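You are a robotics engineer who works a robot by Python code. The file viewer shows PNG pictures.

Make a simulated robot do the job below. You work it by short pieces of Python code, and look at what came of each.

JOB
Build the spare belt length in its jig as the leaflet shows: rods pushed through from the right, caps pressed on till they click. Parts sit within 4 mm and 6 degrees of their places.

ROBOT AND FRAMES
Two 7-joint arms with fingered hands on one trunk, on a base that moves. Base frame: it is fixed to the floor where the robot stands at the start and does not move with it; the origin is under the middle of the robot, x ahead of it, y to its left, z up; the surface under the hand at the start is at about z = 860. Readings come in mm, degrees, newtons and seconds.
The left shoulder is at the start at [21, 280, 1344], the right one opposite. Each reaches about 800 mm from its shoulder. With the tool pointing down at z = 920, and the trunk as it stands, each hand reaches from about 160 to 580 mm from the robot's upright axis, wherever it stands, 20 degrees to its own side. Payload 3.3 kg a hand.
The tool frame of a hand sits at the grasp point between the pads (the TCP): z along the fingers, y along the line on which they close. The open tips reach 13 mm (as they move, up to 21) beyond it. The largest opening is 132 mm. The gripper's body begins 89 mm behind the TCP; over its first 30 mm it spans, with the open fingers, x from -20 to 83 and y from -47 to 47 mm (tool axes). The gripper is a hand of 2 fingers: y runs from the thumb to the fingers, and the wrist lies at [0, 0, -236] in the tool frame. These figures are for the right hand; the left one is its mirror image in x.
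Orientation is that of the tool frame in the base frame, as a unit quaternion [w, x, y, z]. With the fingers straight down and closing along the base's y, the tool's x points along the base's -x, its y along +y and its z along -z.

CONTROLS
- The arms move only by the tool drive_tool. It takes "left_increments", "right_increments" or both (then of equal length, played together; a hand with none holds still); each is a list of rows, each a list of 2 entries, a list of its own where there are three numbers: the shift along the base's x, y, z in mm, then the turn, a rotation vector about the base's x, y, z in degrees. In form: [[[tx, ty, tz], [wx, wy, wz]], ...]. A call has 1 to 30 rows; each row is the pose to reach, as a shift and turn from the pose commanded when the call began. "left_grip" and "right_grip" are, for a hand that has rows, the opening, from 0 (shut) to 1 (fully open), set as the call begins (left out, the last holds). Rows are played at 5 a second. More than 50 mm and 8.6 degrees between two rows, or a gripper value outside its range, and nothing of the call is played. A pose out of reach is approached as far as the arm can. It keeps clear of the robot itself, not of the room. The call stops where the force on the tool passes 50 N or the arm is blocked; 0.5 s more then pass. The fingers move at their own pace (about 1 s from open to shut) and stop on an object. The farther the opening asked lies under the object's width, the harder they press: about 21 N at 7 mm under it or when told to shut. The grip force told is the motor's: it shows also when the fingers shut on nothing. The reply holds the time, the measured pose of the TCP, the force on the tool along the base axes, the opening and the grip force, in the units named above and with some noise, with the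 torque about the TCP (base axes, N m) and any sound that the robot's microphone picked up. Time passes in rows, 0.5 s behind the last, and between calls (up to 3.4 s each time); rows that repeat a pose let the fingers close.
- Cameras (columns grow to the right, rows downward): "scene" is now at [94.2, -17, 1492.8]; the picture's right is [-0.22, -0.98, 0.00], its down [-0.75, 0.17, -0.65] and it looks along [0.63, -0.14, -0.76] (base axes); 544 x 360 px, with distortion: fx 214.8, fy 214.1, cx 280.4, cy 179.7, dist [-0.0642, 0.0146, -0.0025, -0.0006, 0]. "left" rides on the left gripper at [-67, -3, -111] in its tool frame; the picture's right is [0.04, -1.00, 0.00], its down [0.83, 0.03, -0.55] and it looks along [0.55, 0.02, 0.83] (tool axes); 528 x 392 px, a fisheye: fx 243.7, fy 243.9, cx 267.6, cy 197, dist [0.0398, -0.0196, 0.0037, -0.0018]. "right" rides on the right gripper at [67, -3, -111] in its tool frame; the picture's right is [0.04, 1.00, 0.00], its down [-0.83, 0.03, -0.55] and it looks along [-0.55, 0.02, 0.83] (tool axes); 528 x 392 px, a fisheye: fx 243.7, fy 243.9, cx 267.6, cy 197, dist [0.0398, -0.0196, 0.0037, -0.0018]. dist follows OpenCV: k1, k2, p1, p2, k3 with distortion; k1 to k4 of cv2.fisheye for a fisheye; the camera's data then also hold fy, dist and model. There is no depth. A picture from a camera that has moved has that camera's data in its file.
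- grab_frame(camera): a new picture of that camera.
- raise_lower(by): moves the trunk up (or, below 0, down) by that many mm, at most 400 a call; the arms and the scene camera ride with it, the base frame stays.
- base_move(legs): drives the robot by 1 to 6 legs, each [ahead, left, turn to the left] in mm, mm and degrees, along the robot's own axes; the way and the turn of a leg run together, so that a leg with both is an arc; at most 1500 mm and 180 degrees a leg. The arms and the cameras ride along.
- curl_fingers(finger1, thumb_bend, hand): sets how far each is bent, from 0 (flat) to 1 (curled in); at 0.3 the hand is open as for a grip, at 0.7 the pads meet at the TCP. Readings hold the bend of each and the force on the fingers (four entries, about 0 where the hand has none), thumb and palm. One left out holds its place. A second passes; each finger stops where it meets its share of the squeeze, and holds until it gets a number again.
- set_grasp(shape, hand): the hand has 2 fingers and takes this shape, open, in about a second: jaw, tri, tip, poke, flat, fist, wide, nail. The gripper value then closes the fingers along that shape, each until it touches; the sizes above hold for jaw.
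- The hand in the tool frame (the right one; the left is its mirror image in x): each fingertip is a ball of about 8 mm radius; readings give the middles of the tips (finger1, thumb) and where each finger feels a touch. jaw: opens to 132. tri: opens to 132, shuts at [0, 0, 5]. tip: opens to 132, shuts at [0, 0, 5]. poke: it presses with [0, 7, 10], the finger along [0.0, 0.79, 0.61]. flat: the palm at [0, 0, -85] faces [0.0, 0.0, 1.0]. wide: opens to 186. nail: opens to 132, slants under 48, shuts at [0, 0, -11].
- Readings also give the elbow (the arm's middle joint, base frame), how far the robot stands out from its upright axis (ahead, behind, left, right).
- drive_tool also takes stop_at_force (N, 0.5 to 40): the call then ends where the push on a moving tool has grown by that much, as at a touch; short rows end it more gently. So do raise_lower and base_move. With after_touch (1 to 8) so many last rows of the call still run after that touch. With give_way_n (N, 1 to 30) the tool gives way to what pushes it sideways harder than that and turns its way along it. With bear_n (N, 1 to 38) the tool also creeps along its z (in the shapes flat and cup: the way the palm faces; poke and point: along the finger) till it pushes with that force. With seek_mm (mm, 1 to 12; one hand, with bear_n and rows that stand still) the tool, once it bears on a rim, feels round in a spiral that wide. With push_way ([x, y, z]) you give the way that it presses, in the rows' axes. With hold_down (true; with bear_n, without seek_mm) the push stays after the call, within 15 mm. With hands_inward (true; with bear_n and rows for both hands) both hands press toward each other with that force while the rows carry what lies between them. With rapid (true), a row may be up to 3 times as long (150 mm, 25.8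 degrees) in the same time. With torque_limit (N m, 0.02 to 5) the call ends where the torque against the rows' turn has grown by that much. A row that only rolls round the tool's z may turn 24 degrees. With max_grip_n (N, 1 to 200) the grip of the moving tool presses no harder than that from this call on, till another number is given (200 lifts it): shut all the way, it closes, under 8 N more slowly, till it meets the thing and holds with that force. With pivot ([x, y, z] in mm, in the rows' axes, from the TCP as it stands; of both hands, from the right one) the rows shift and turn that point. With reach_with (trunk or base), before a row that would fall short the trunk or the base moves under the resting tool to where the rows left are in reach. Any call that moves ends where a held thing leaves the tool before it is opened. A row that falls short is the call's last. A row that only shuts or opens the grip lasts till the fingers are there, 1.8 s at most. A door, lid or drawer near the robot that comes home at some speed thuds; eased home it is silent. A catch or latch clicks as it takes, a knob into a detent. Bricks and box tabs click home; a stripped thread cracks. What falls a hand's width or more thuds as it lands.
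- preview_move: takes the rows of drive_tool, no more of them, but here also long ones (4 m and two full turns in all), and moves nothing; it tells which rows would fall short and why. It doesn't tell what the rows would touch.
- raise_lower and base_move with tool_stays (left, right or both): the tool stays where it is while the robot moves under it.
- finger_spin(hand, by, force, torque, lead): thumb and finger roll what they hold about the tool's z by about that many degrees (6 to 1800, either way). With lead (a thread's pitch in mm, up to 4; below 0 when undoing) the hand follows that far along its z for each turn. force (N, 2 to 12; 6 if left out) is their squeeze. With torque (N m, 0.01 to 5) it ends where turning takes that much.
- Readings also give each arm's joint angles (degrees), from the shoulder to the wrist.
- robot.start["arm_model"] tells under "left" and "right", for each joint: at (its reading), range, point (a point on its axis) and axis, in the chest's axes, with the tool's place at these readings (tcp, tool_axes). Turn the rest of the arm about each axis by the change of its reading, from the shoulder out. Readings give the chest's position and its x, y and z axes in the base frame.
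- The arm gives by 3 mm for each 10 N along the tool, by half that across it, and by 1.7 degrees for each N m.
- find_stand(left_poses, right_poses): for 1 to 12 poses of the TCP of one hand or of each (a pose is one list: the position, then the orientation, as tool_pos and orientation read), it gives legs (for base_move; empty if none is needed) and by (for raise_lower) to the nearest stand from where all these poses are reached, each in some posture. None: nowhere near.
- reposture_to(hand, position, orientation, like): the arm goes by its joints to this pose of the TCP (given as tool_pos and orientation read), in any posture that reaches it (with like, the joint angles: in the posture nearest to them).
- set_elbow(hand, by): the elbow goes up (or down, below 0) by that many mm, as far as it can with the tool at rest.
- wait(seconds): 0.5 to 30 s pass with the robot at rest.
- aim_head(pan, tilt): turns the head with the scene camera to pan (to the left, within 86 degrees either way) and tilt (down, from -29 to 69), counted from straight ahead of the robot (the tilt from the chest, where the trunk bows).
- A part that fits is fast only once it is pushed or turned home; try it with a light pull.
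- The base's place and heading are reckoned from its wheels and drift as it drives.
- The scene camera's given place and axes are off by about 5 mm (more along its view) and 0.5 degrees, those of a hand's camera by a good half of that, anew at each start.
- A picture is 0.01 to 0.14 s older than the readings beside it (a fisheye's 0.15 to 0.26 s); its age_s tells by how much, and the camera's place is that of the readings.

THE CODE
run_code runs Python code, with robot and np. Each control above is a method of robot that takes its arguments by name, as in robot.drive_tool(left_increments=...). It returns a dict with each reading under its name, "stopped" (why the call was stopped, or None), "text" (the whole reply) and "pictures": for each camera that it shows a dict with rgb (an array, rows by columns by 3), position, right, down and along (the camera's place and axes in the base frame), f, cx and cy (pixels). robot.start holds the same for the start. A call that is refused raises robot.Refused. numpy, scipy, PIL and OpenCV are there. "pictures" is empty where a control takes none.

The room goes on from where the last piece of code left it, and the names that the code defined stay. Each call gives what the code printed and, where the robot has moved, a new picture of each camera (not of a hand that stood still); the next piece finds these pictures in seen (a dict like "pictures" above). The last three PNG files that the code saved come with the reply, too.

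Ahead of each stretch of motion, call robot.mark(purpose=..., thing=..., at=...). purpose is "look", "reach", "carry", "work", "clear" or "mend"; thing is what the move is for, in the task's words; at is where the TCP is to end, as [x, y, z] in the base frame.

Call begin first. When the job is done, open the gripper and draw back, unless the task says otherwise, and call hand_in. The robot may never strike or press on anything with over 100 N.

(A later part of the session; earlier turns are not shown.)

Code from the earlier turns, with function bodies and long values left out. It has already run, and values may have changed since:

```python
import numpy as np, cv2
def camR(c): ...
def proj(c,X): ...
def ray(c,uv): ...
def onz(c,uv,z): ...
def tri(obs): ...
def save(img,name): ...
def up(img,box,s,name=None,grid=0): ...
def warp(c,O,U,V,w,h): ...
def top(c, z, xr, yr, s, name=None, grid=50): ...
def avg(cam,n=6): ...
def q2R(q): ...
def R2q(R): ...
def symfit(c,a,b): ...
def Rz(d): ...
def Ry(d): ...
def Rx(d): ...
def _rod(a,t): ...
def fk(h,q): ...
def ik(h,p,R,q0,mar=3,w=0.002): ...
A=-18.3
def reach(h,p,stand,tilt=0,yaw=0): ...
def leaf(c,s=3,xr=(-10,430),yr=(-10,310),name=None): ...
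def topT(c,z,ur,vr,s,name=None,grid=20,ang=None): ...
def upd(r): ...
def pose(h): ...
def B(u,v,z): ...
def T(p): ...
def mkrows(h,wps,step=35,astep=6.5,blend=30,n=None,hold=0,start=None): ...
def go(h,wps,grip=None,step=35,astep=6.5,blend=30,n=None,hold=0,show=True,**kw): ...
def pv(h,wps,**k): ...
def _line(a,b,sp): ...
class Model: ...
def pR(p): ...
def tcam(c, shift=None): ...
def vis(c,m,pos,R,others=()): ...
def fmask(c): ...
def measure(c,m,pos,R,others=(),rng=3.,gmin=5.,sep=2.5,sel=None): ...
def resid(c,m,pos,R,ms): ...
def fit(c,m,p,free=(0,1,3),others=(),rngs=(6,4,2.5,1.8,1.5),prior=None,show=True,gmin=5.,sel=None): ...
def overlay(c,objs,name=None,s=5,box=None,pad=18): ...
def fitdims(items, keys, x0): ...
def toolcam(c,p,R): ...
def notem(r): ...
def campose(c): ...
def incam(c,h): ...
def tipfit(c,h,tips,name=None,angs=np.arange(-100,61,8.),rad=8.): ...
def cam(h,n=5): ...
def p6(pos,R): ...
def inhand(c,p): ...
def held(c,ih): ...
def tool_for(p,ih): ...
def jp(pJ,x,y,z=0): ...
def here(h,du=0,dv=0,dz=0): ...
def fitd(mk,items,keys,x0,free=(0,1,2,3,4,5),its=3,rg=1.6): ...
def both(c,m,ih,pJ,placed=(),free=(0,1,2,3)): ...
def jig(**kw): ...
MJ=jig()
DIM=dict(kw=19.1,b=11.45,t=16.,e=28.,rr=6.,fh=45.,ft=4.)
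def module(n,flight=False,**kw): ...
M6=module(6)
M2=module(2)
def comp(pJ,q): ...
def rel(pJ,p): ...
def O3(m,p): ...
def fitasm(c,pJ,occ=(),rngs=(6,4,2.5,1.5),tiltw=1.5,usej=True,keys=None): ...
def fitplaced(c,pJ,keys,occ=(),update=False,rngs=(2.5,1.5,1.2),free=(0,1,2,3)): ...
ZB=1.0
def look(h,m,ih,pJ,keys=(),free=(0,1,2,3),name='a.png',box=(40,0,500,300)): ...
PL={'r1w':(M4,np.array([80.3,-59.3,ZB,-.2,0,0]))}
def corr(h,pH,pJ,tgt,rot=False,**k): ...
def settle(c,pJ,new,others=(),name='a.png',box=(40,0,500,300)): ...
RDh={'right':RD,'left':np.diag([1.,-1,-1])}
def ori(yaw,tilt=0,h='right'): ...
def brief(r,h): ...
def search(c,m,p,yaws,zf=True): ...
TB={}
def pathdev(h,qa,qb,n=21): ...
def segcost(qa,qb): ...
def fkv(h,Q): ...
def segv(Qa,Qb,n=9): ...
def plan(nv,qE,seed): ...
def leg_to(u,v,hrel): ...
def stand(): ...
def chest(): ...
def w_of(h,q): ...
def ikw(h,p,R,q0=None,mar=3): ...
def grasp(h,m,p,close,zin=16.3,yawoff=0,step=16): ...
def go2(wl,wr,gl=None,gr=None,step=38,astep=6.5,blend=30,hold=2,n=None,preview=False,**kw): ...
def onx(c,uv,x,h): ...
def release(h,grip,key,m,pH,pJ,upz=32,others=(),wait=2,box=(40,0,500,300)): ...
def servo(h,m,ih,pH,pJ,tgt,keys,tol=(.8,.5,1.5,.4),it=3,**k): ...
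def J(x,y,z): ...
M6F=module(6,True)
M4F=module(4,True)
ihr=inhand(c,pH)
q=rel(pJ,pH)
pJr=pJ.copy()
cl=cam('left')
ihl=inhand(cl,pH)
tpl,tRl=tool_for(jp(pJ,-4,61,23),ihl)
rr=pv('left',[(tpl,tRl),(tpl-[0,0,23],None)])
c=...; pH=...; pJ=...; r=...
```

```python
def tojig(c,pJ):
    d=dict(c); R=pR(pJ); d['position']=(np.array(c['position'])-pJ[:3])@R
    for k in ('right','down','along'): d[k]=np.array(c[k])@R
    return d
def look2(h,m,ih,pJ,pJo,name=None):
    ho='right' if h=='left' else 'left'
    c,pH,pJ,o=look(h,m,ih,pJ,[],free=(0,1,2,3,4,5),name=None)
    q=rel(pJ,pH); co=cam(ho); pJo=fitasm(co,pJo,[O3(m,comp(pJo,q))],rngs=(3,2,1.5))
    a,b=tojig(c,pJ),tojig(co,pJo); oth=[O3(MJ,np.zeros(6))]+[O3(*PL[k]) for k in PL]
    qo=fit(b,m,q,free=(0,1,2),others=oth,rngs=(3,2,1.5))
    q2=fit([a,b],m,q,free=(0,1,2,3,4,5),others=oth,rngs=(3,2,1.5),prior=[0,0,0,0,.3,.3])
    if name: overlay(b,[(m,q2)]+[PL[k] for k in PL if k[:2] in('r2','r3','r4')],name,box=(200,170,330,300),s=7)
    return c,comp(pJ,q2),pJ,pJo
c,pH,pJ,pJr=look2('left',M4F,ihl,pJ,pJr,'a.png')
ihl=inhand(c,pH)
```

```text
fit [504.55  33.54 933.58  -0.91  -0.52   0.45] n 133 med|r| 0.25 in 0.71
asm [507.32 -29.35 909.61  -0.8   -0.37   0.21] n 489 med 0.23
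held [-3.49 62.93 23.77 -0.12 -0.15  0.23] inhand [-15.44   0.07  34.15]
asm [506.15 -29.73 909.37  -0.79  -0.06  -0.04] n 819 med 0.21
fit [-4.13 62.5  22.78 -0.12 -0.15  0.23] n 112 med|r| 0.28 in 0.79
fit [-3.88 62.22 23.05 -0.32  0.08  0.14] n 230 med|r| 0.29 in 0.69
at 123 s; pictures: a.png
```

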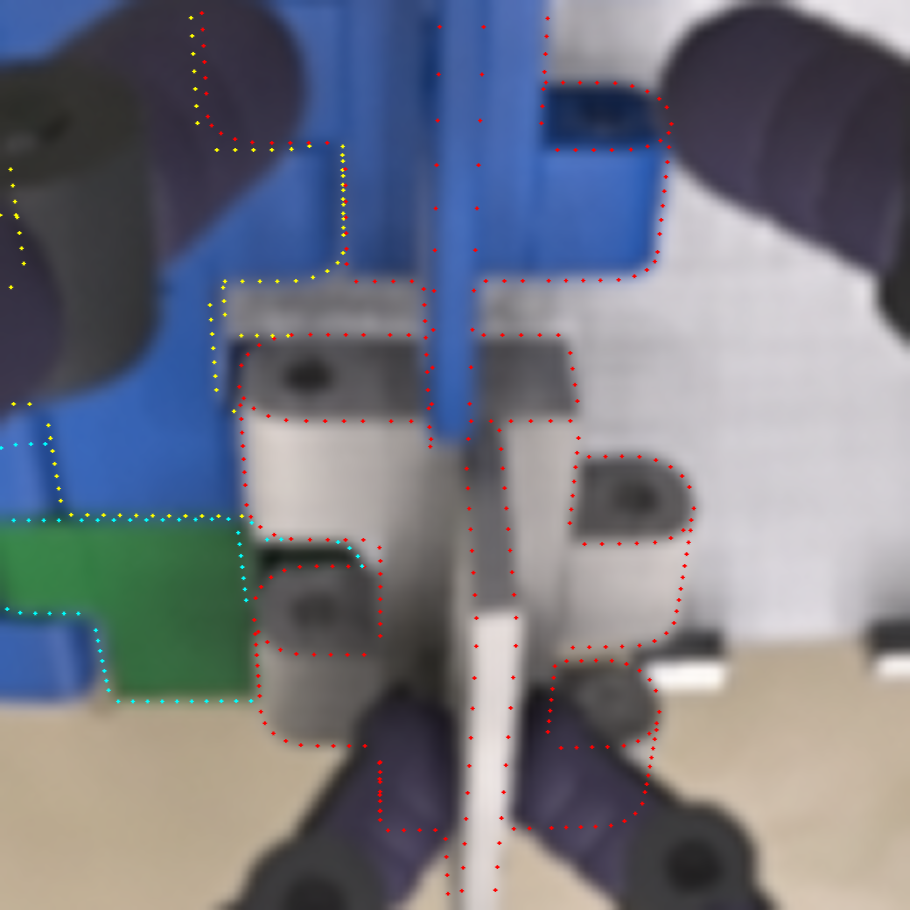

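```python
for i in range(3):
    r=corr('left',pH,pJ,[-3.5,59.5,19,0],n=1)
    c,pH,pJ,pJr=look2('left',M4F,ihl,pJ,pJr); q=rel(pJ,pH)
    if abs(q[1]-59.5)<0.65: break
if abs(q[1]-59.5)<0.65:
    r=corr('left',pH,pJ,[-3.5,59.5,11,0],n=2,stop_at_force=1.8)
    if r['stopped']: r=upd(robot.wait(seconds=0.5))
    c,pH,pJ,pJr=look2('left',M4F,ihl,pJ,pJr,'a.png')
```

```text
cmd [ 0.36 -2.71 -4.06] dyaw 0
left uvz [506.7  33.3 965.5] ypr [-91.1 -26.9  -2.1] F [ 0.1  0.  -0.2] M [ 0.01 -0.02  0.04] w 0.9 gf 21.3 tips [[-0.2, 9.2, 5.3], [-0.4, -6.1, 3.9]] q [99.0, 29.2, -113.9, 119.8, -42.3, 0.0, -3.0]
   stopped: None ['clock: 123.9']
fit [505.33  31.67 928.16  -0.89  -0.57   0.54] n 142 med|r| 0.27 in 0.69
asm [507.6  -28.46 908.36  -0.69  -0.37   0.26] n 490 med 0.23
held [-2.86 60.19 19.55 -0.21 -0.21  0.28] inhand [-15.45   0.09  34.06]
asm [506.22 -28.04 910.01  -0.8   -0.03  -0.07] n 743 med 0.23
fit [-3.41 58.56 19.83 -0.21 -0.21  0.28] n 101 med|r| 0.19 in 0.84
fit [-3.18 59.4  18.81 -0.44 -0.25  0.13] n 240 med|r| 0.26 in 0.69
cmd [-0.27  0.14 -7.81] dyaw 0
left uvz [506.3  32.  958.9] ypr [-91.2 -27.   -2.1] F [-0.1 -0.3 -0.3] M [-0.03  0.01  0.  ] w 0.9 gf 20.8 tips [[-0.2, 9.2, 5.3], [-0.4, -6.1, 3.9]] q [97.9, 29.0, -114.4, 119.2, -41.8, -0.8, -4.0]
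   stopped: None ['clock: 125.1']
fit [504.9   30.16 921.62  -1.    -0.54   0.3 ] n 137 med|r| 0.28 in 0.7
asm [507.19 -30.17 909.57  -0.82  -0.2    0.27] n 495 med 0.2
held [-3.11 60.35 11.78 -0.19 -0.34  0.03] inhand [-15.27   0.06  34.09]
asm [506.33 -28.25 909.88  -0.81  -0.02  -0.06] n 758 med 0.2
fit [-3.46 58.48 12.49 -0.19 -0.34  0.03] n 100 med|r| 0.25 in 0.76
fit [-3.41 59.77 11.07 -0.4  -0.22  0.14] n 220 med|r| 0.27 in 0.73
at 125 s; pictures: scene, left, a.png
```

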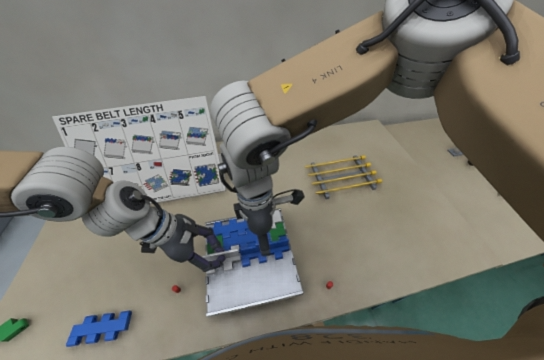

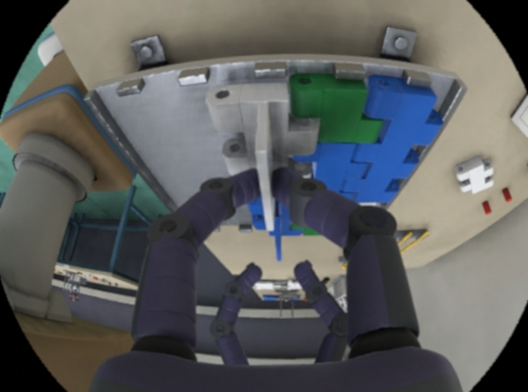

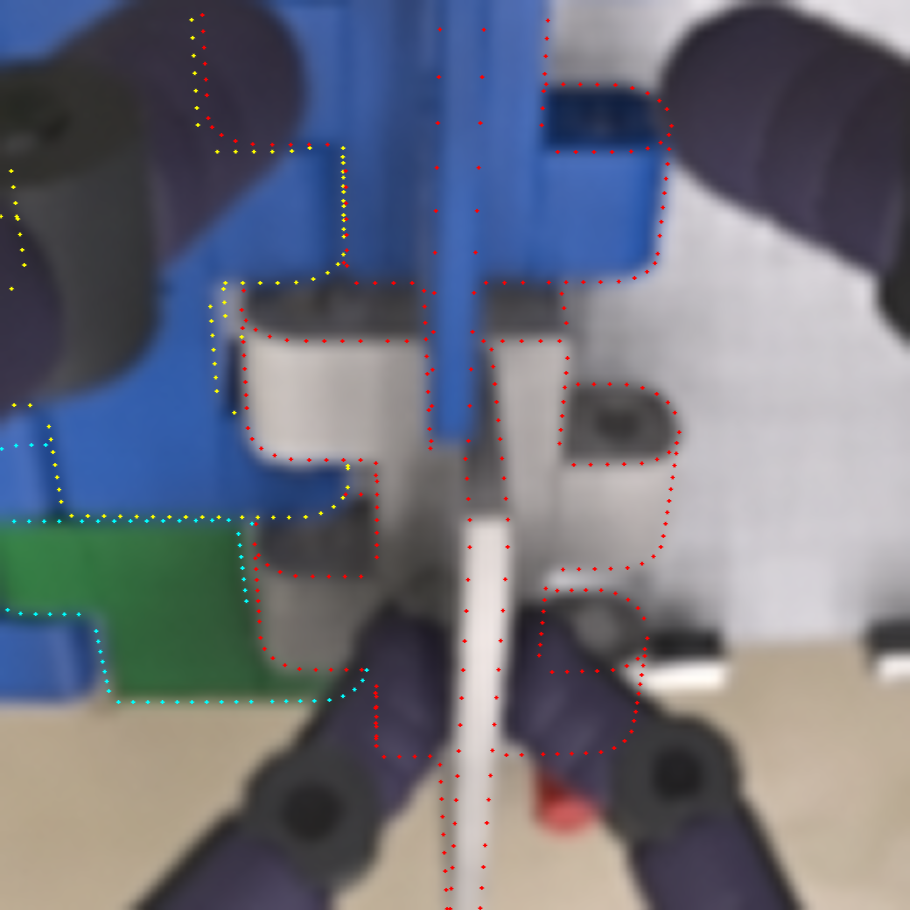

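```python
r=go('left',[(here('left',0.5,-0.3,-8),None),(here('left',3.7,-0.35,-9.3),None)],n=4,hold=3,blend=2)
c,pH,pJ,pJr=look2('left',M4F,ihl,pJ,pJr,'a.png')
o=fitplaced(c,pJ,['r2gl','r1b'],[O3(M4F,pH)])
```

```text
left uvz [509.3  30.8 949.2] ypr [-91.2 -27.   -2.1] F [-0.3 -0.  -0.4] M [ 0.    0.   -0.02] w 0.9 gf 20.4 tips [[-0.2, 9.2, 5.3], [-0.4, -6.1, 3.9]] q [96.4, 28.7, -114.9, 117.4, -41.2, -1.1, -5.7]
   stopped: None ['clock: 126.6']
fit [507.72  29.27 911.96  -0.95  -0.12   0.07] n 145 med|r| 0.32 in 0.59
asm [506.81 -31.13 909.73  -0.94  -0.02   0.23] n 490 med 0.21
held [-0.08 60.41  1.98 -0.01 -0.11 -0.16] inhand [-15.52   0.29  33.92]
asm [506.31 -28.27 909.88  -0.81  -0.04  -0.05] n 756 med 0.21
fit [ 0.27 59.03  2.15 -0.01 -0.11 -0.16] n 67 med|r| 0.24 in 0.7
fit [-0.18 59.9   1.46 -0.17 -0.12  0.33] n 186 med|r| 0.24 in 0.7
   r2gl [39.7  79.94  0.59  2.06  0.    0.  ] n 49
   r1b [78.71 40.66  1.37  0.35  0.    0.  ] n 139
at 127 s; pictures: scene, left, a.png
```

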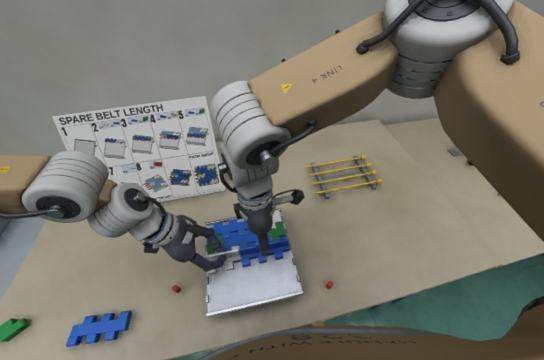

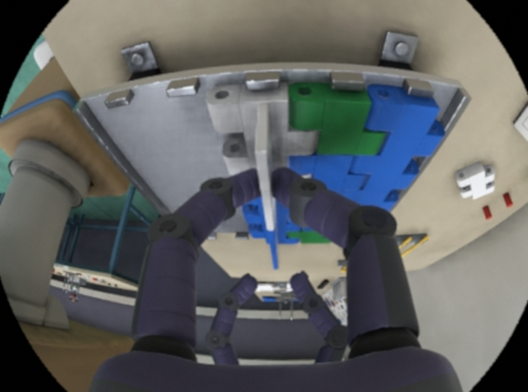

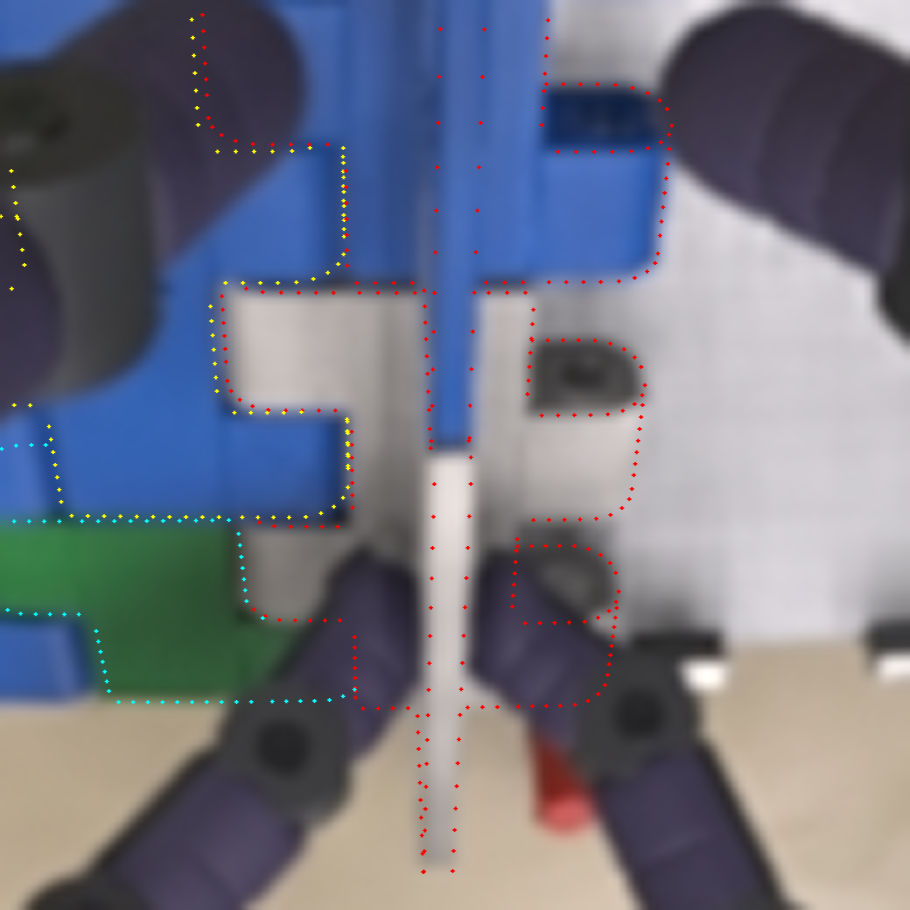

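```python
q=rel(pJ,pH); PL['r3w']=(M4F,np.array([-.1,59.7,ZB,-.1,0,0])); PL['r2gl']=(M2,np.array([39.7,79.9,ZB,2,0,0]))
robot.mark(purpose='clear',thing='white flighted belt module',at=list(here('left',0,10,35)))
rows=[[[0,0,0],[0,0,0]]]*2+[[list(map(float,B(0,12*s,36*s))),[0,0,0]] for s in (.35,.85,1)]
r=upd(robot.drive_tool(left_increments=rows,left_grip=0.2)); brief(r,'left')
a=TB['bA']
wl=[(B(480,150,985),ori(-55,-(-15),'left')),(B(a[0],a[1]-20,935),ori(-12,0,'left')),(B(a[0],a[1],905),ori(a[3],h='left'))]
wr=[(B(560,-130,1005),ori(55)),(B(685,-205,1000),ori(-18))]
robot.mark(purpose='reach',thing='blue belt module',at=list(B(a[0],a[1],877)))
if go2(wl,wr,preview=True,astep=7.8) and go2(wl[:2]+[(wl[2][0]-[0,0,29],wl[2][1])],wr,preview=True,astep=7.8):
    r=go2(wl,wr,gl=1.0,gr=0.37,astep=7.8,hold=2)
    cl=cam('left'); a=fit(cl,M6,a,free=(0,1,2,3)); overlay(cl,[(M6,a)],'a.png',pad=40,s=3)
```

```text
left uvz [510.3  44.7 984.8] ypr [-91.1 -27.1  -2. ] F [ 0.8 -0.5 -0.6] M [0.01 0.03 0.02] w 27.7 gf 0.0 tips [[-0.2, 21.2, 5.4], [0.0, -21.9, 6.1]] q [102.8, 31.9, -113.8, 121.5, -43.0, 3.2, -2.5]
   stopped: None ['clock: 128.8']
every row is in reach
left fingertips at the last pose, as now bent (base frame): [[502.0, 157.0, 901.0], [519.0, 198.0, 901.0]]
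right fingertips at the last pose, as now bent (base frame): [[599.0, -394.0, 995.0], [573.0, -428.0, 995.0]]
every row is in reach
left fingertips at the last pose, as now bent (base frame): [[502.0, 157.0, 872.0], [519.0, 198.0, 872.0]]
right fingertips at the last pose, as now bent (base frame): [[599.0, -394.0, 995.0], [573.0, -428.0, 995.0]]
left uvz [430.  328.9 904.4] ypr [-5.1  0.  -0.5] F [-0.1  0.  -0.2] M [-0.03 -0.01 -0.02] w 131.9 gf 0.1 tips [[0.4, 74.2, 5.0], [0.3, -74.7, 4.1]] q [106.4, 66.4, -134.6, 135.4, -63.2, -16.0, 58.3]
right uvz [ 685.6 -206.2  999.6] ypr [-17.8  -0.1   0. ] F [0.1 0.1 0.3] M [-0.01 -0.   -0.01] w 48.6 gf 0.0 tips [[0.6, 31.2, 6.1], [0.4, -32.6, 4.4]] q [103.0, 1.8, -117.6, 54.2, -74.5, 25.7, 69.8]
   stopped: None ['clock: 133.1']
fit [430.97 329.07 859.59  -5.12   0.     0.  ] n 259 med|r| 0.25 in 0.85
at 133 s; pictures: scene, right, left, a.png
```

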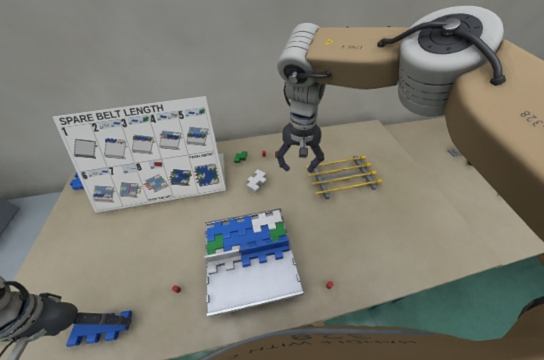

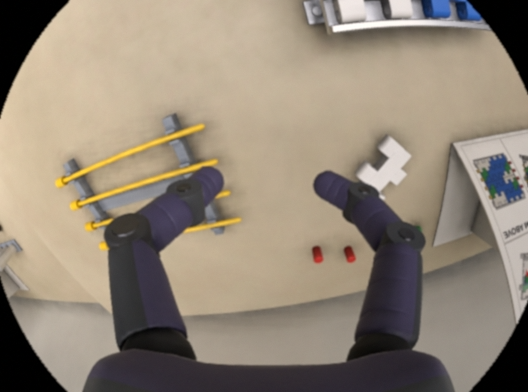

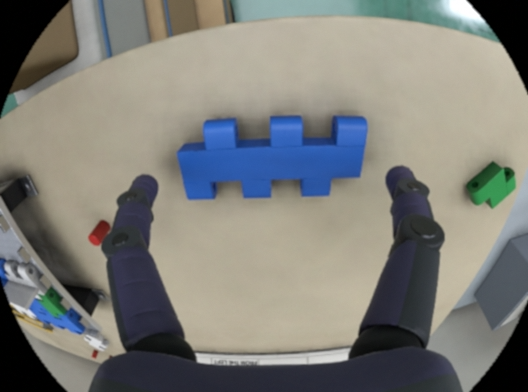

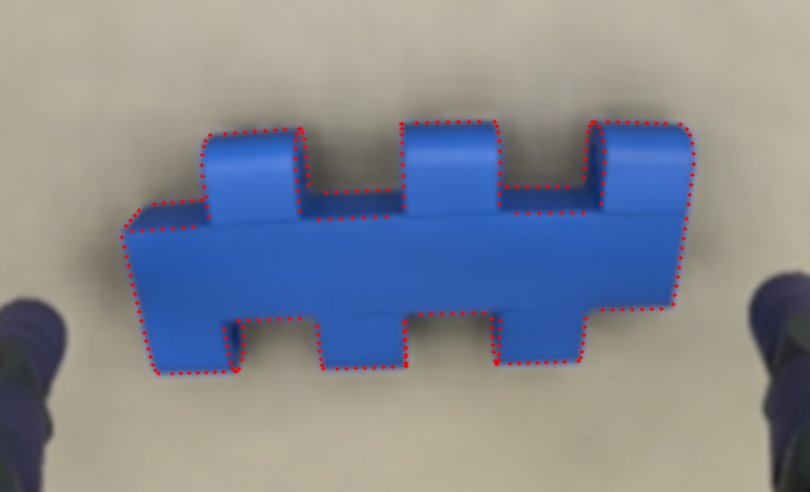

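```python
ih,c=grasp('left',M6,a,0.78,zin=15.5)
pJ=np.array([507,-29.5,909,-.9,0,0])
tp,tR=tool_for(jp(pJ,-43.5,0,24),ih)
robot.mark(purpose='carry',thing='blue belt module',at=list(tp-[0,0,23]))
wp=[(here('left',3,-8,78),None),(tp+B(-4,50,6),tR),(tp,tR)]
rr=pv('left',wp+[(tp+B(3,0,-24),None)])
if 'every row' in rr['text']:
    r=go('left',wp,hold=3,step=42)
    c,pH,pJ,o=look('left',M6,ih,pJ,['r3w','r3b'],free=(0,1,2,3,4,5))
```

```text
left uvz [430.2 329.6 873.8] ypr [-5.1 -0.  -0.1] F [-0.1  0.6 -0.2] M [-0.01 -0.03  0.03] w 131.9 gf 0.0 tips [[0.4, 74.2, 5.0], [0.3, -74.7, 4.1]] q [96.9, 66.0, -129.4, 131.8, -62.0, -19.7, 55.8]
   stopped: None ['clock: 134.3']
fit [429.89 329.55 858.57  -5.08   0.     0.  ] n 252 med|r| 0.3 in 0.75
left to go [-0.26 -0.09  0.27]
left uvz [429.6 329.8 876.7] ypr [-5.1 -0.  -0.2] F [-0.1  0.1  0.5] M [0.02 0.01 0.02] w 116.5 gf 21.1 tips [[-0.6, 64.2, 6.1], [-0.7, -65.0, 5.9]] q [97.2, 66.2, -129.3, 132.1, -62.3, -19.6, 55.9]
   stopped: None ['clock: 135.6']
fit [429.55 330.12 861.07  -5.07   0.     0.  ] n 241 med|r| 0.32 in 0.67
inhand [-0.08 -0.41 15.63]
every row is in reach
left fingertips at the last pose, as now bent (base frame): [[413.0, -235.0, 918.0], [455.0, -114.0, 919.0]]
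left uvz [464.3 -30.1 948.1] ypr [-0.9  0.2  0.2] F [-0.1 -0.  -1. ] M [-0.01  0.02 -0.02] w 116.2 gf 21.3 tips [[-0.6, 64.2, 6.1], [-0.7, -65.0, 5.9]] q [100.9, -10.3, -106.5, 104.0, -69.9, 5.5, 113.9]
   stopped: None ['clock: 139.8']
fit [464.92 -29.21 932.7   -0.7   -0.97   0.58] n 224 med|r| 0.32 in 0.72
asm [507.53 -29.14 909.23  -1.06  -0.16   0.31] n 550 med 0.19
held [-42.54  -0.72  23.6    0.36  -0.81   0.27] inhand [ 0.61 -0.87 15.4 ]
   r3w [-2.55 59.66  1.08  0.04  0.    0.  ] n 19
   r3b [ -2.66 -40.57   1.1    0.38   0.     0.  ] n 37
at 140 s; pictures: scene, left, a.png
```

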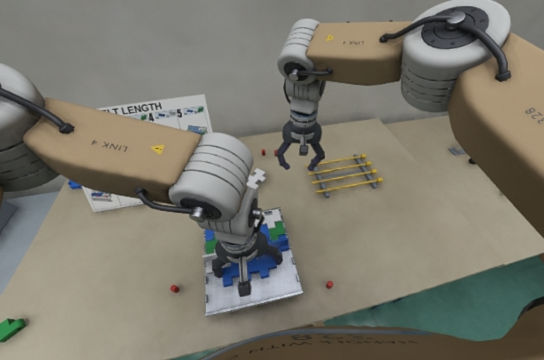

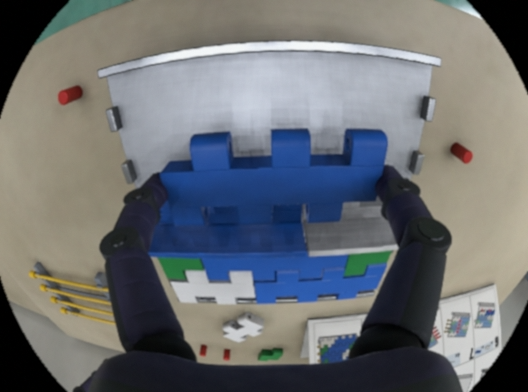

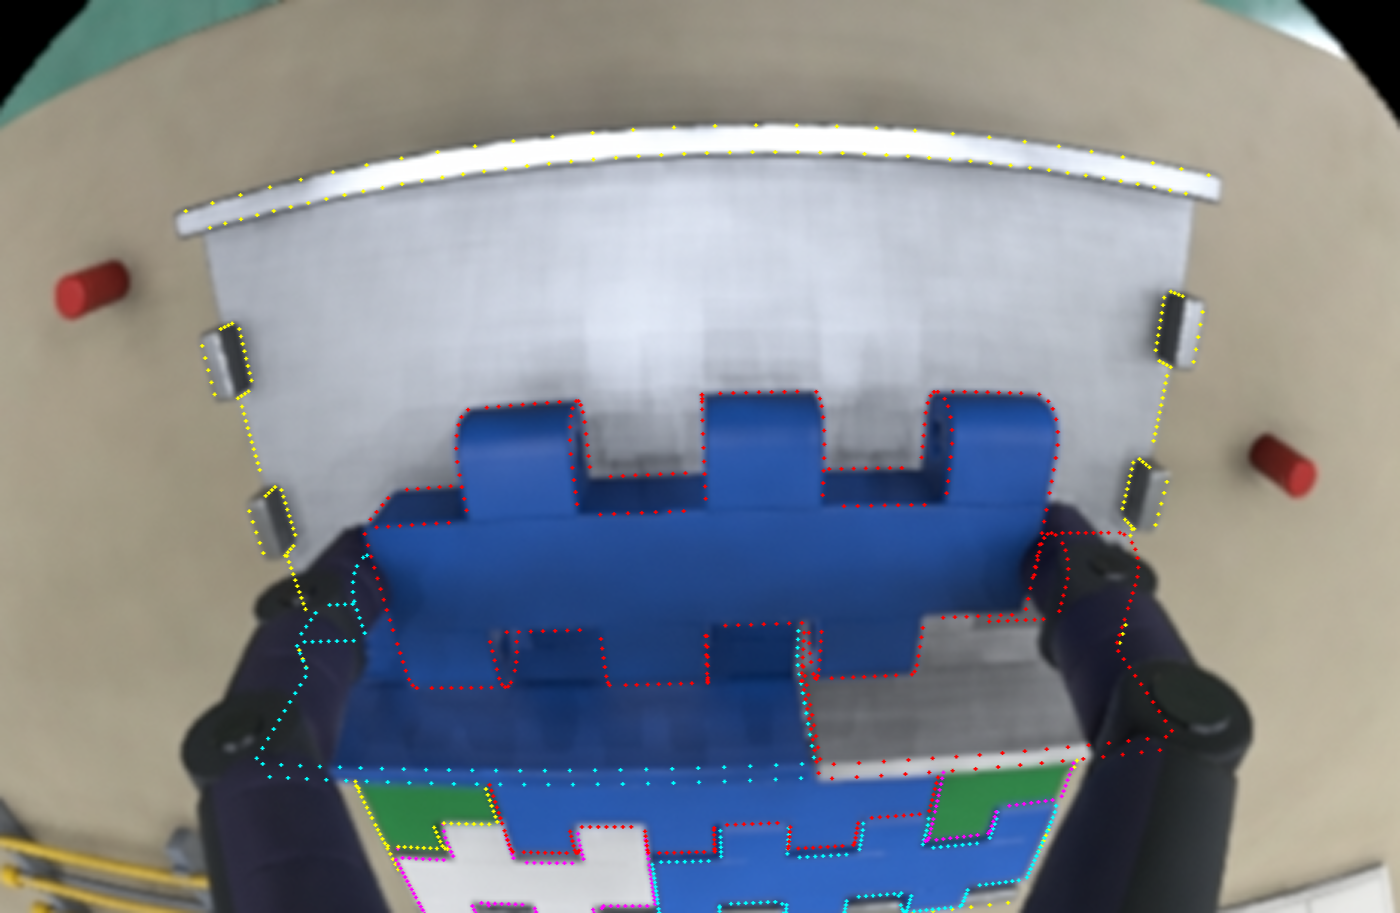

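```python
DIM.update(fh=29.8); M6F=module(6,True); M4F=module(4,True)
PL['r3w']=(M4F,PL['r3w'][1]); PL['r3b']=(M6F,PL['r3b'][1])
c,pH,pJ,ok=servo('left',M6,ih,pH,pJ,[-43,-0.4,19,0],['r3w','r3b'],tol=(1.2,.55,1.5,.4))
if ok:
    r=corr('left',pH,pJ,[-43,-0.4,4,0],n=4,stop_at_force=2.2)
    if r['stopped']: r=upd(robot.wait(seconds=0.5))
    c,pH,pJ,o=look('left',M6,ih,pJ,['r3w','r3b'],free=(0,1,2,3,4,5))
```

```text
cmd [-0.44  0.36 -4.6 ] dyaw 0
left uvz [462.  -28.5 942.6] ypr [-0.9  0.2  0.2] F [-0.3 -0.2 -0.9] M [-0.02  0.03  0.  ] w 116.2 gf 21.0 tips [[-0.6, 64.2, 6.1], [-0.7, -65.0, 5.9]] q [100.1, -10.4, -107.1, 103.7, -69.6, 4.8, 113.6]
   stopped: None ['clock: 140.8']
fit [462.62 -27.54 927.28  -0.68  -1.16   0.53] n 225 med|r| 0.28 in 0.78
asm [505.9  -28.15 909.3   -1.09  -0.19   0.3 ] n 556 med 0.19
held [-43.23  -0.13  18.13   0.41  -0.97   0.24] inhand [ 0.64 -0.89 15.32]
   r3w [ 0.45 59.75  1.12  0.33  0.    0.  ] n 24
   r3b [ -0.28 -40.49   1.05   0.48   0.     0.  ] n 29
cmd [ 0.22 -0.28  0.87] dyaw -0.41
left uvz [463.4 -29.9 943.4] ypr [-1.4  0.3  0.2] F [-0.2 -0.1 -0.2] M [ 0.   -0.01  0.01] w 116.2 gf 21.1 tips [[-0.6, 64.2, 6.1], [-0.7, -65.0, 5.9]] q [100.3, -10.5, -107.1, 103.4, -69.7, 5.1, 113.0]
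   stopped: None ['clock: 141.7']
fit [464.05 -28.94 928.07  -1.1   -1.14   0.75] n 230 med|r| 0.29 in 0.72
asm [506.74 -28.95 909.07  -1.04  -0.11   0.27] n 558 med 0.2
held [-42.65  -0.68  19.09  -0.05  -1.03   0.48] inhand [ 0.67 -0.92 15.33]
   r3w [-0.49 59.91  1.02  0.65  0.    0.  ] n 14
   r3b [ -0.39 -40.65   1.25   0.36   0.     0.  ] n 33
cmd [ -0.32   0.36 -15.09] dyaw 0
left uvz [463.5 -30.  928.9] ypr [-1.4  0.3  0.2] F [ 0.2 -0.2 -0.6] M [-0.03  0.02  0.02] w 116.2 gf 20.9 tips [[-0.6, 64.2, 6.1], [-0.7, -65.0, 5.9]] q [98.4, -10.8, -108.7, 102.6, -68.9, 3.3, 112.3]
   stopped: None ['clock: 143.3']
fit [463.84 -29.17 913.36  -1.32  -0.2    0.43] n 225 med|r| 0.34 in 0.67
asm [507.14 -30.11 908.42  -1.06  -0.03   0.34] n 529 med 0.21
held [-43.31   0.17   4.95  -0.25  -0.18   0.09] inhand [ 0.44 -0.79 15.55]
   r3w [-1.13 59.93  1.24  1.94  0.01  0.  ] n 26
   r3b [  0.17 -40.31   0.63   0.56   0.     0.  ] n 50
at 143 s; pictures: scene, left, a.png
```

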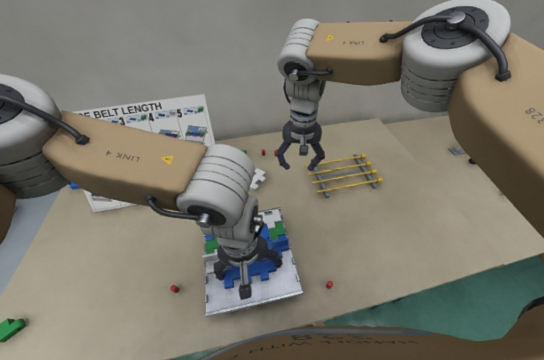

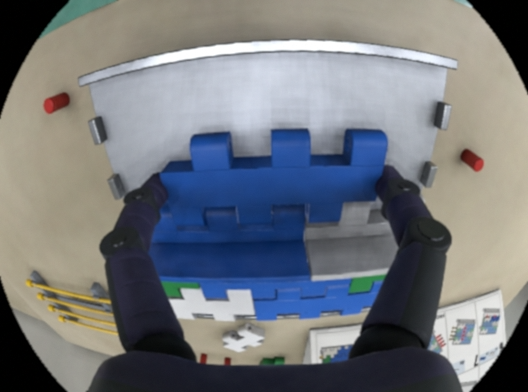

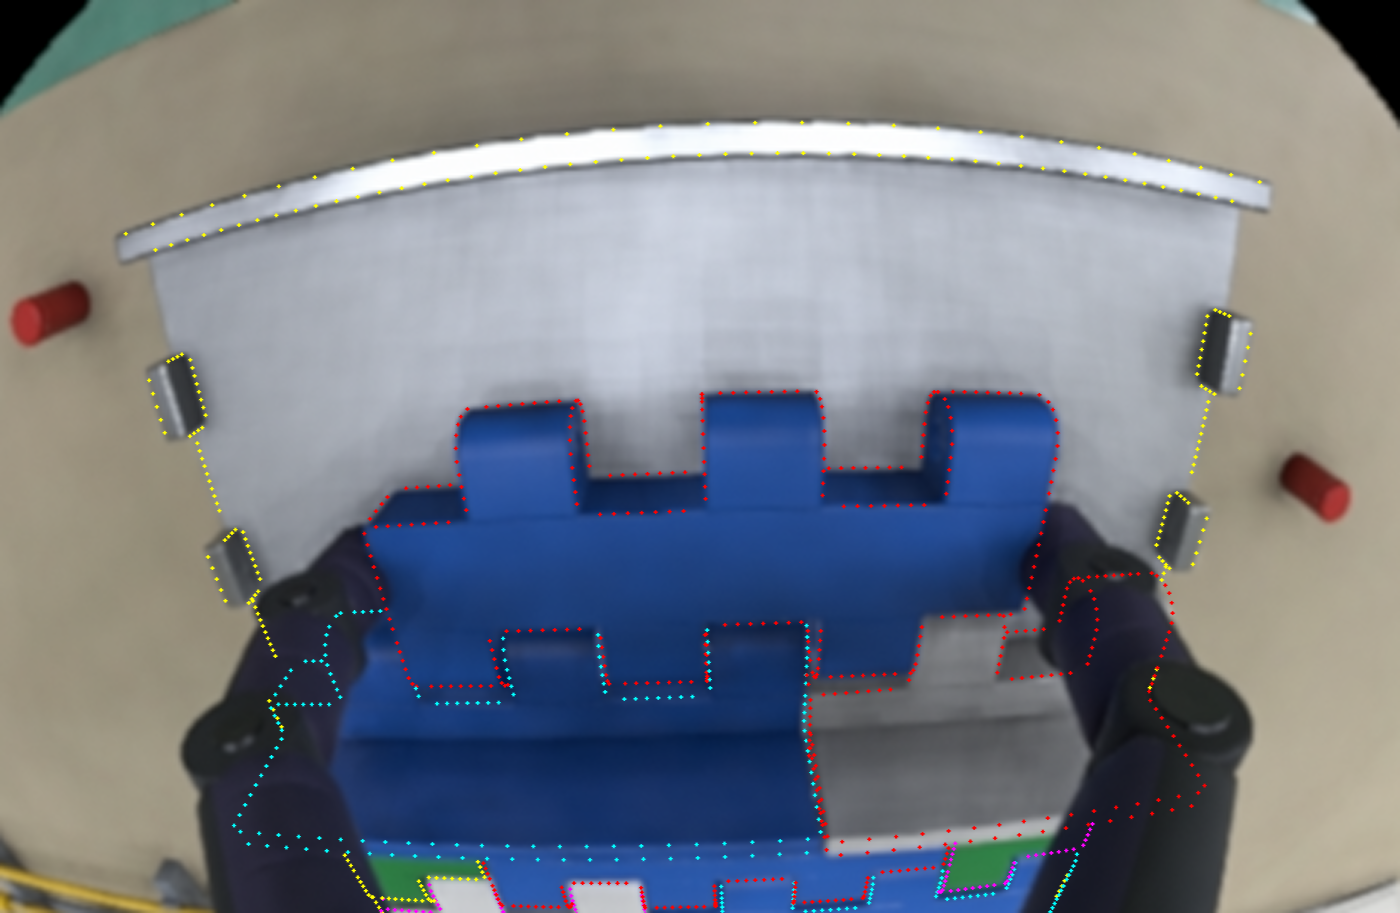

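```python
r=corr('left',pH,pJ,[-39.9,-0.1,1.8,0],n=2)
c,pH,pJ,o=look('left',M6,ih,pJ,[],free=(0,1,2,3,4,5),name=None)
q=rel(pJ,pH)
if abs(q[0]+39.9)<0.9 and abs(q[1]+.1)<1:
    c,pJ=release('left',1.0,'r4b',M6,pH,pJ,upz=34)
    o=fitplaced(c,pJ,['r3b','r3w','r2b','r2gl','r2gr'])
```

```text
cmd [ 3.4  -0.32 -3.15] dyaw 0
left uvz [466.4 -28.8 925.5] ypr [-1.4  0.3  0.2] F [ 0.3  0.2 -0.8] M [-0.    0.01  0.02] w 116.2 gf 21.3 tips [[-0.6, 64.2, 6.1], [-0.7, -65.0, 5.9]] q [98.0, -10.9, -109.2, 101.4, -68.5, 3.2, 111.2]
   stopped: None ['clock: 144.4']
fit [466.97 -27.83 910.09  -1.07  -0.88   0.79] n 228 med|r| 0.3 in 0.7
asm [506.36 -28.32 908.52  -1.05  -0.06   0.24] n 543 med 0.2
held [-39.39  -0.23   1.61  -0.02  -0.82   0.55] inhand [ 0.59 -0.93 15.41]
left uvz [466.5 -29.  961.1] ypr [-1.4  0.3  0.2] F [-0.2  0.3  0.3] M [-0.    0.01 -0.04] w 132.2 gf 0.1 tips [[0.3, 73.9, 4.7], [-0.1, -75.5, 4.8]] q [102.2, -9.6, -104.6, 104.2, -71.3, 7.2, 113.1]
   stopped: None ['clock: 146.7']
asm [507.31 -29.37 908.85  -1.04  -0.16   0.38] n 624 med 0.19
   r4b [-39.54  -0.57   0.75  -0.24  -0.    -0.  ] n 206
   r3b [  0.32 -40.51   0.63   0.56   0.     0.  ] n 70
   r3w [ 0.39 59.81  0.33  0.17  0.    0.  ] n 68
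   r2b [40.27 -0.32  0.94 -0.02 -0.   -0.  ] n 60
   r2gl [39.68 80.65  1.02  2.27  0.    0.  ] n 15
   r2gr [ 39.61 -80.71   0.99   1.8    0.01   0.  ] n 31
at 147 s; pictures: scene, left, a.png
```

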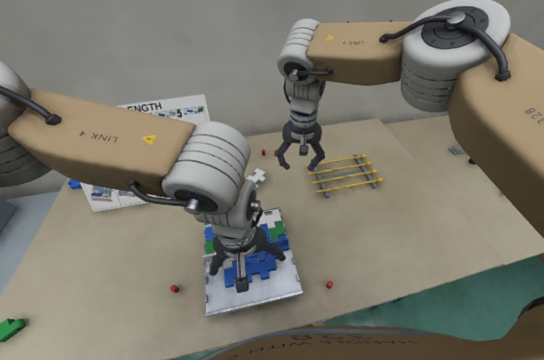

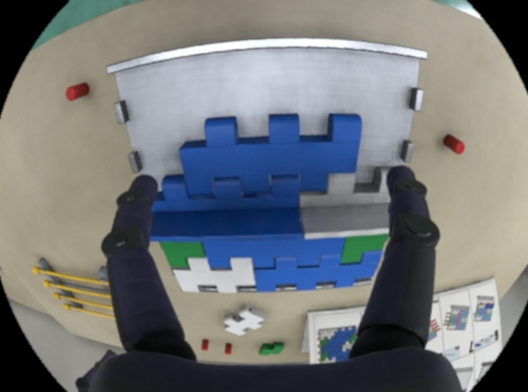

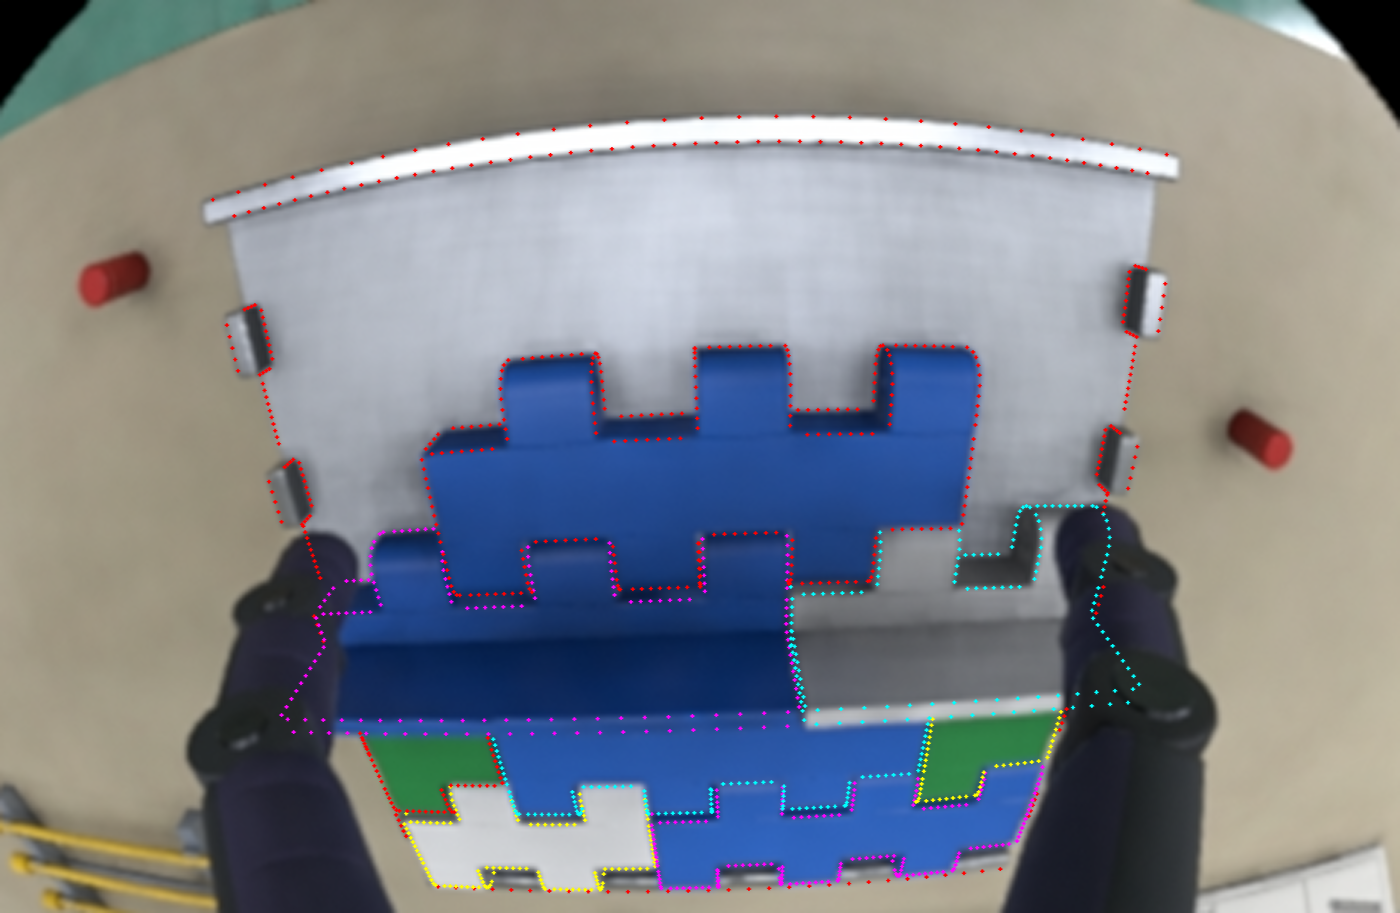

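```python
PL['r4b']=(M6,np.array([-39.6,-.5,ZB,-.15,0,0])); PL['r3b']=(M6F,np.array([.25,-40.5,ZB,.3,0,0])); PL['r3w']=(M4F,np.array([.2,59.8,ZB,.1,0,0])); PL['r2gr']=(M2,np.array([39.7,-80.9,ZB,1.8,0,0]))
a=TB['g2']
wp=[(B(460,130,968),ori(-12,h='left')),(B(a[0],a[1]-25,935),ori(-48,h='left')),(B(a[0],a[1],905),ori(a[3],h='left'))]
robot.mark(purpose='reach',thing='green belt module',at=list(B(a[0],a[1],877)))
rr=pv('left',wp+[(wp[-1][0]-[0,0,29],None)],step=44)
if 'every row' in rr['text']:
    r=go('left',wp,grip=0.4,step=44,hold=2)
    cl=cam('left'); a=fit(cl,M2,a,free=(0,1,2,3)); overlay(cl,[(M2,a)],'a.png',pad=40,s=3)
```

```text
every row is in reach
left fingertips at the last pose, as now bent (base frame): [[546.0, 332.0, 870.0], [687.0, 379.0, 871.0]]
left uvz [473.5 530.8 903.5] ypr [-52.8  -0.4   0.2] F [ 0.1  0.2 -0.1] M [ 0.01  0.03 -0.04] w 52.9 gf 0.0 tips [[-0.1, 34.3, 5.6], [-0.2, -35.1, 5.4]] q [103.0, 85.3, -120.8, 92.9, -71.1, 0.1, -44.5]
   stopped: None ['clock: 150.9']
fit [472.04 531.86 860.1  -52.73   0.     0.  ] n 102 med|r| 0.18 in 0.82
at 151 s; pictures: scene, left, a.png
```

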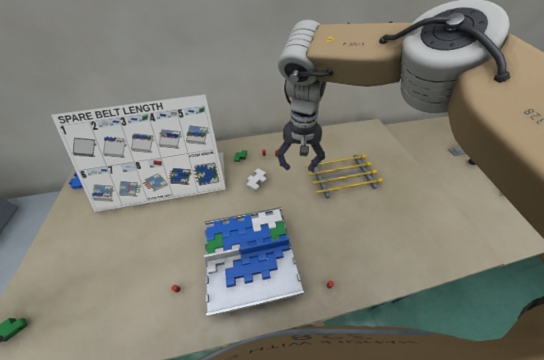

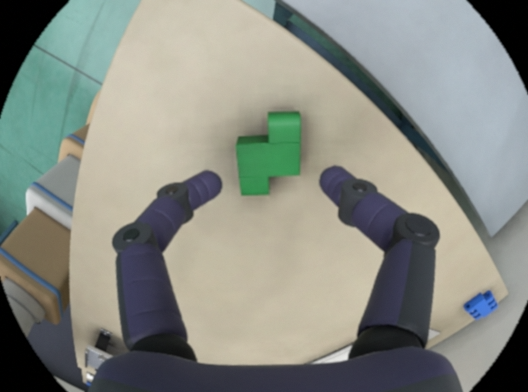

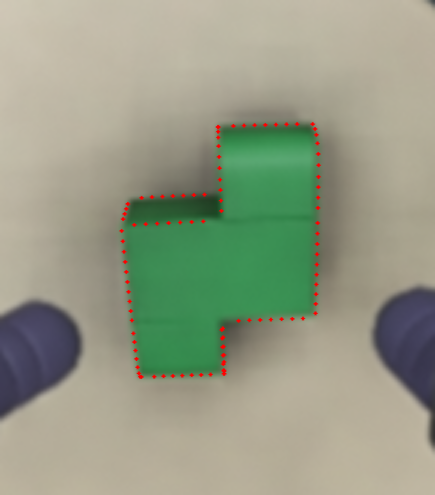

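```python
def grasp(h,m,p,close,zin=16.3,roll=0,step=16,**kw):
    R=Rz(A+p[3])@Rx(roll)@RDh[h]
    r=go(h,[(B(p[0],p[1],p[2]+zin),R)],step=step,hold=2)
    c=cam(h); p=fit(c,m,p,free=(0,1,2,3),rngs=(3,2,1.5)); d=p[:3]+[0,0,zin]-c['tp']; print('left to go',d.round(2))
    if np.abs(d).max()>4: raise RuntimeError('off')
    r=go(h,[(here(h,*d),None)],grip=close,n=1,hold=3,**kw)
    c=cam(h); p=fit(c,m,p,free=(0,1,2,3),rngs=(4,2.5,1.5)); ih=inhand(c,p); print('inhand',ih[0].round(2))
    return ih,c
ih,c=grasp('left',M2,a,0.2,zin=18.0,roll=-2,max_grip_n=10)
pJ=np.array([507.3,-29.3,909,-1.0,0,0])
tp,tR=tool_for(jp(pJ,-41.5,80.5,23),ih)
wp=[(here('left',0,-10,60),None),(tp+B(-5,70,8),tR),(tp,tR)]
rr=pv('left',wp+[(tp+B(0,0,-12),None)])
if 'every row' in rr['text'] and ih[0][2]<19.2:
    robot.mark(purpose='carry',thing='green belt module',at=list(tp-[0,0,10]))
    r=go('left',wp,hold=3,step=42)
    c,pH,pJ,o=look('left',M2,ih,pJ,['r3w','r4b'],free=(0,1,2,3,4,5))
```

```text
left uvz [472.1 531.1 879.7] ypr [-53.1  -0.1  -2.1] F [-0.  -0.2  0. ] M [-0.    0.01  0.01] w 52.9 gf 0.2 tips [[-0.1, 34.3, 5.6], [-0.2, -35.1, 5.4]] q [97.6, 81.2, -122.9, 87.6, -65.5, 3.4, -45.7]
   stopped: None ['clock: 152.1']
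fit [471.49 531.88 861.17 -52.88   0.     0.  ] n 90 med|r| 0.27 in 0.67
left to go [-0.63  0.78 -0.53]
left uvz [471.3 532.  877.5] ypr [-53.1  -0.1  -2.1] F [-0.4 -0.3  0.1] M [ 0.   -0.01 -0.01] w 35.4 gf 9.9 tips [[0.4, 24.7, 5.0], [-0.4, -25.4, 4.4]] q [97.5, 81.4, -122.9, 87.6, -65.3, 3.4, -45.8]
   stopped: None ['clock: 153.1']
fit [471.08 532.48 859.98 -52.91   0.     0.  ] n 72 med|r| 0.29 in 0.65
inhand [-0.54 -0.75 17.51]
every row is in reach
left fingertips at the last pose, as now bent (base frame): [[452.0, -121.0, 935.0], [468.0, -74.0, 934.0]]
left uvz [469.9  52.  949.8] ypr [-1.2  0.3 -2.3] F [ 0.2 -0.2 -0.5] M [ 0.01 -0.03  0.  ] w 35.5 gf 9.7 tips [[0.4, 24.7, 5.0], [-0.5, -25.9, 3.4]] q [99.5, 8.2, -105.9, 120.8, -70.8, -0.5, 111.1]
   stopped: None ['clock: 157.4']
fit [470.62  51.76 931.47  -0.53  -0.85  -0.84] n 48 med|r| 0.15 in 0.94
asm [506.96 -28.32 908.23  -1.    -0.08   0.39] n 733 med 0.21
held [-37.7   79.58  22.76   0.48  -0.76  -1.23] inhand [ 0.78 -0.51 18.32]
   r3w [ 0.5  59.75  1.06  0.29  0.    0.  ] n 30
   r4b [-39.48  -0.63   0.7   -0.23  -0.    -0.  ] n 182
at 157 s; pictures: scene, left, a.png
```

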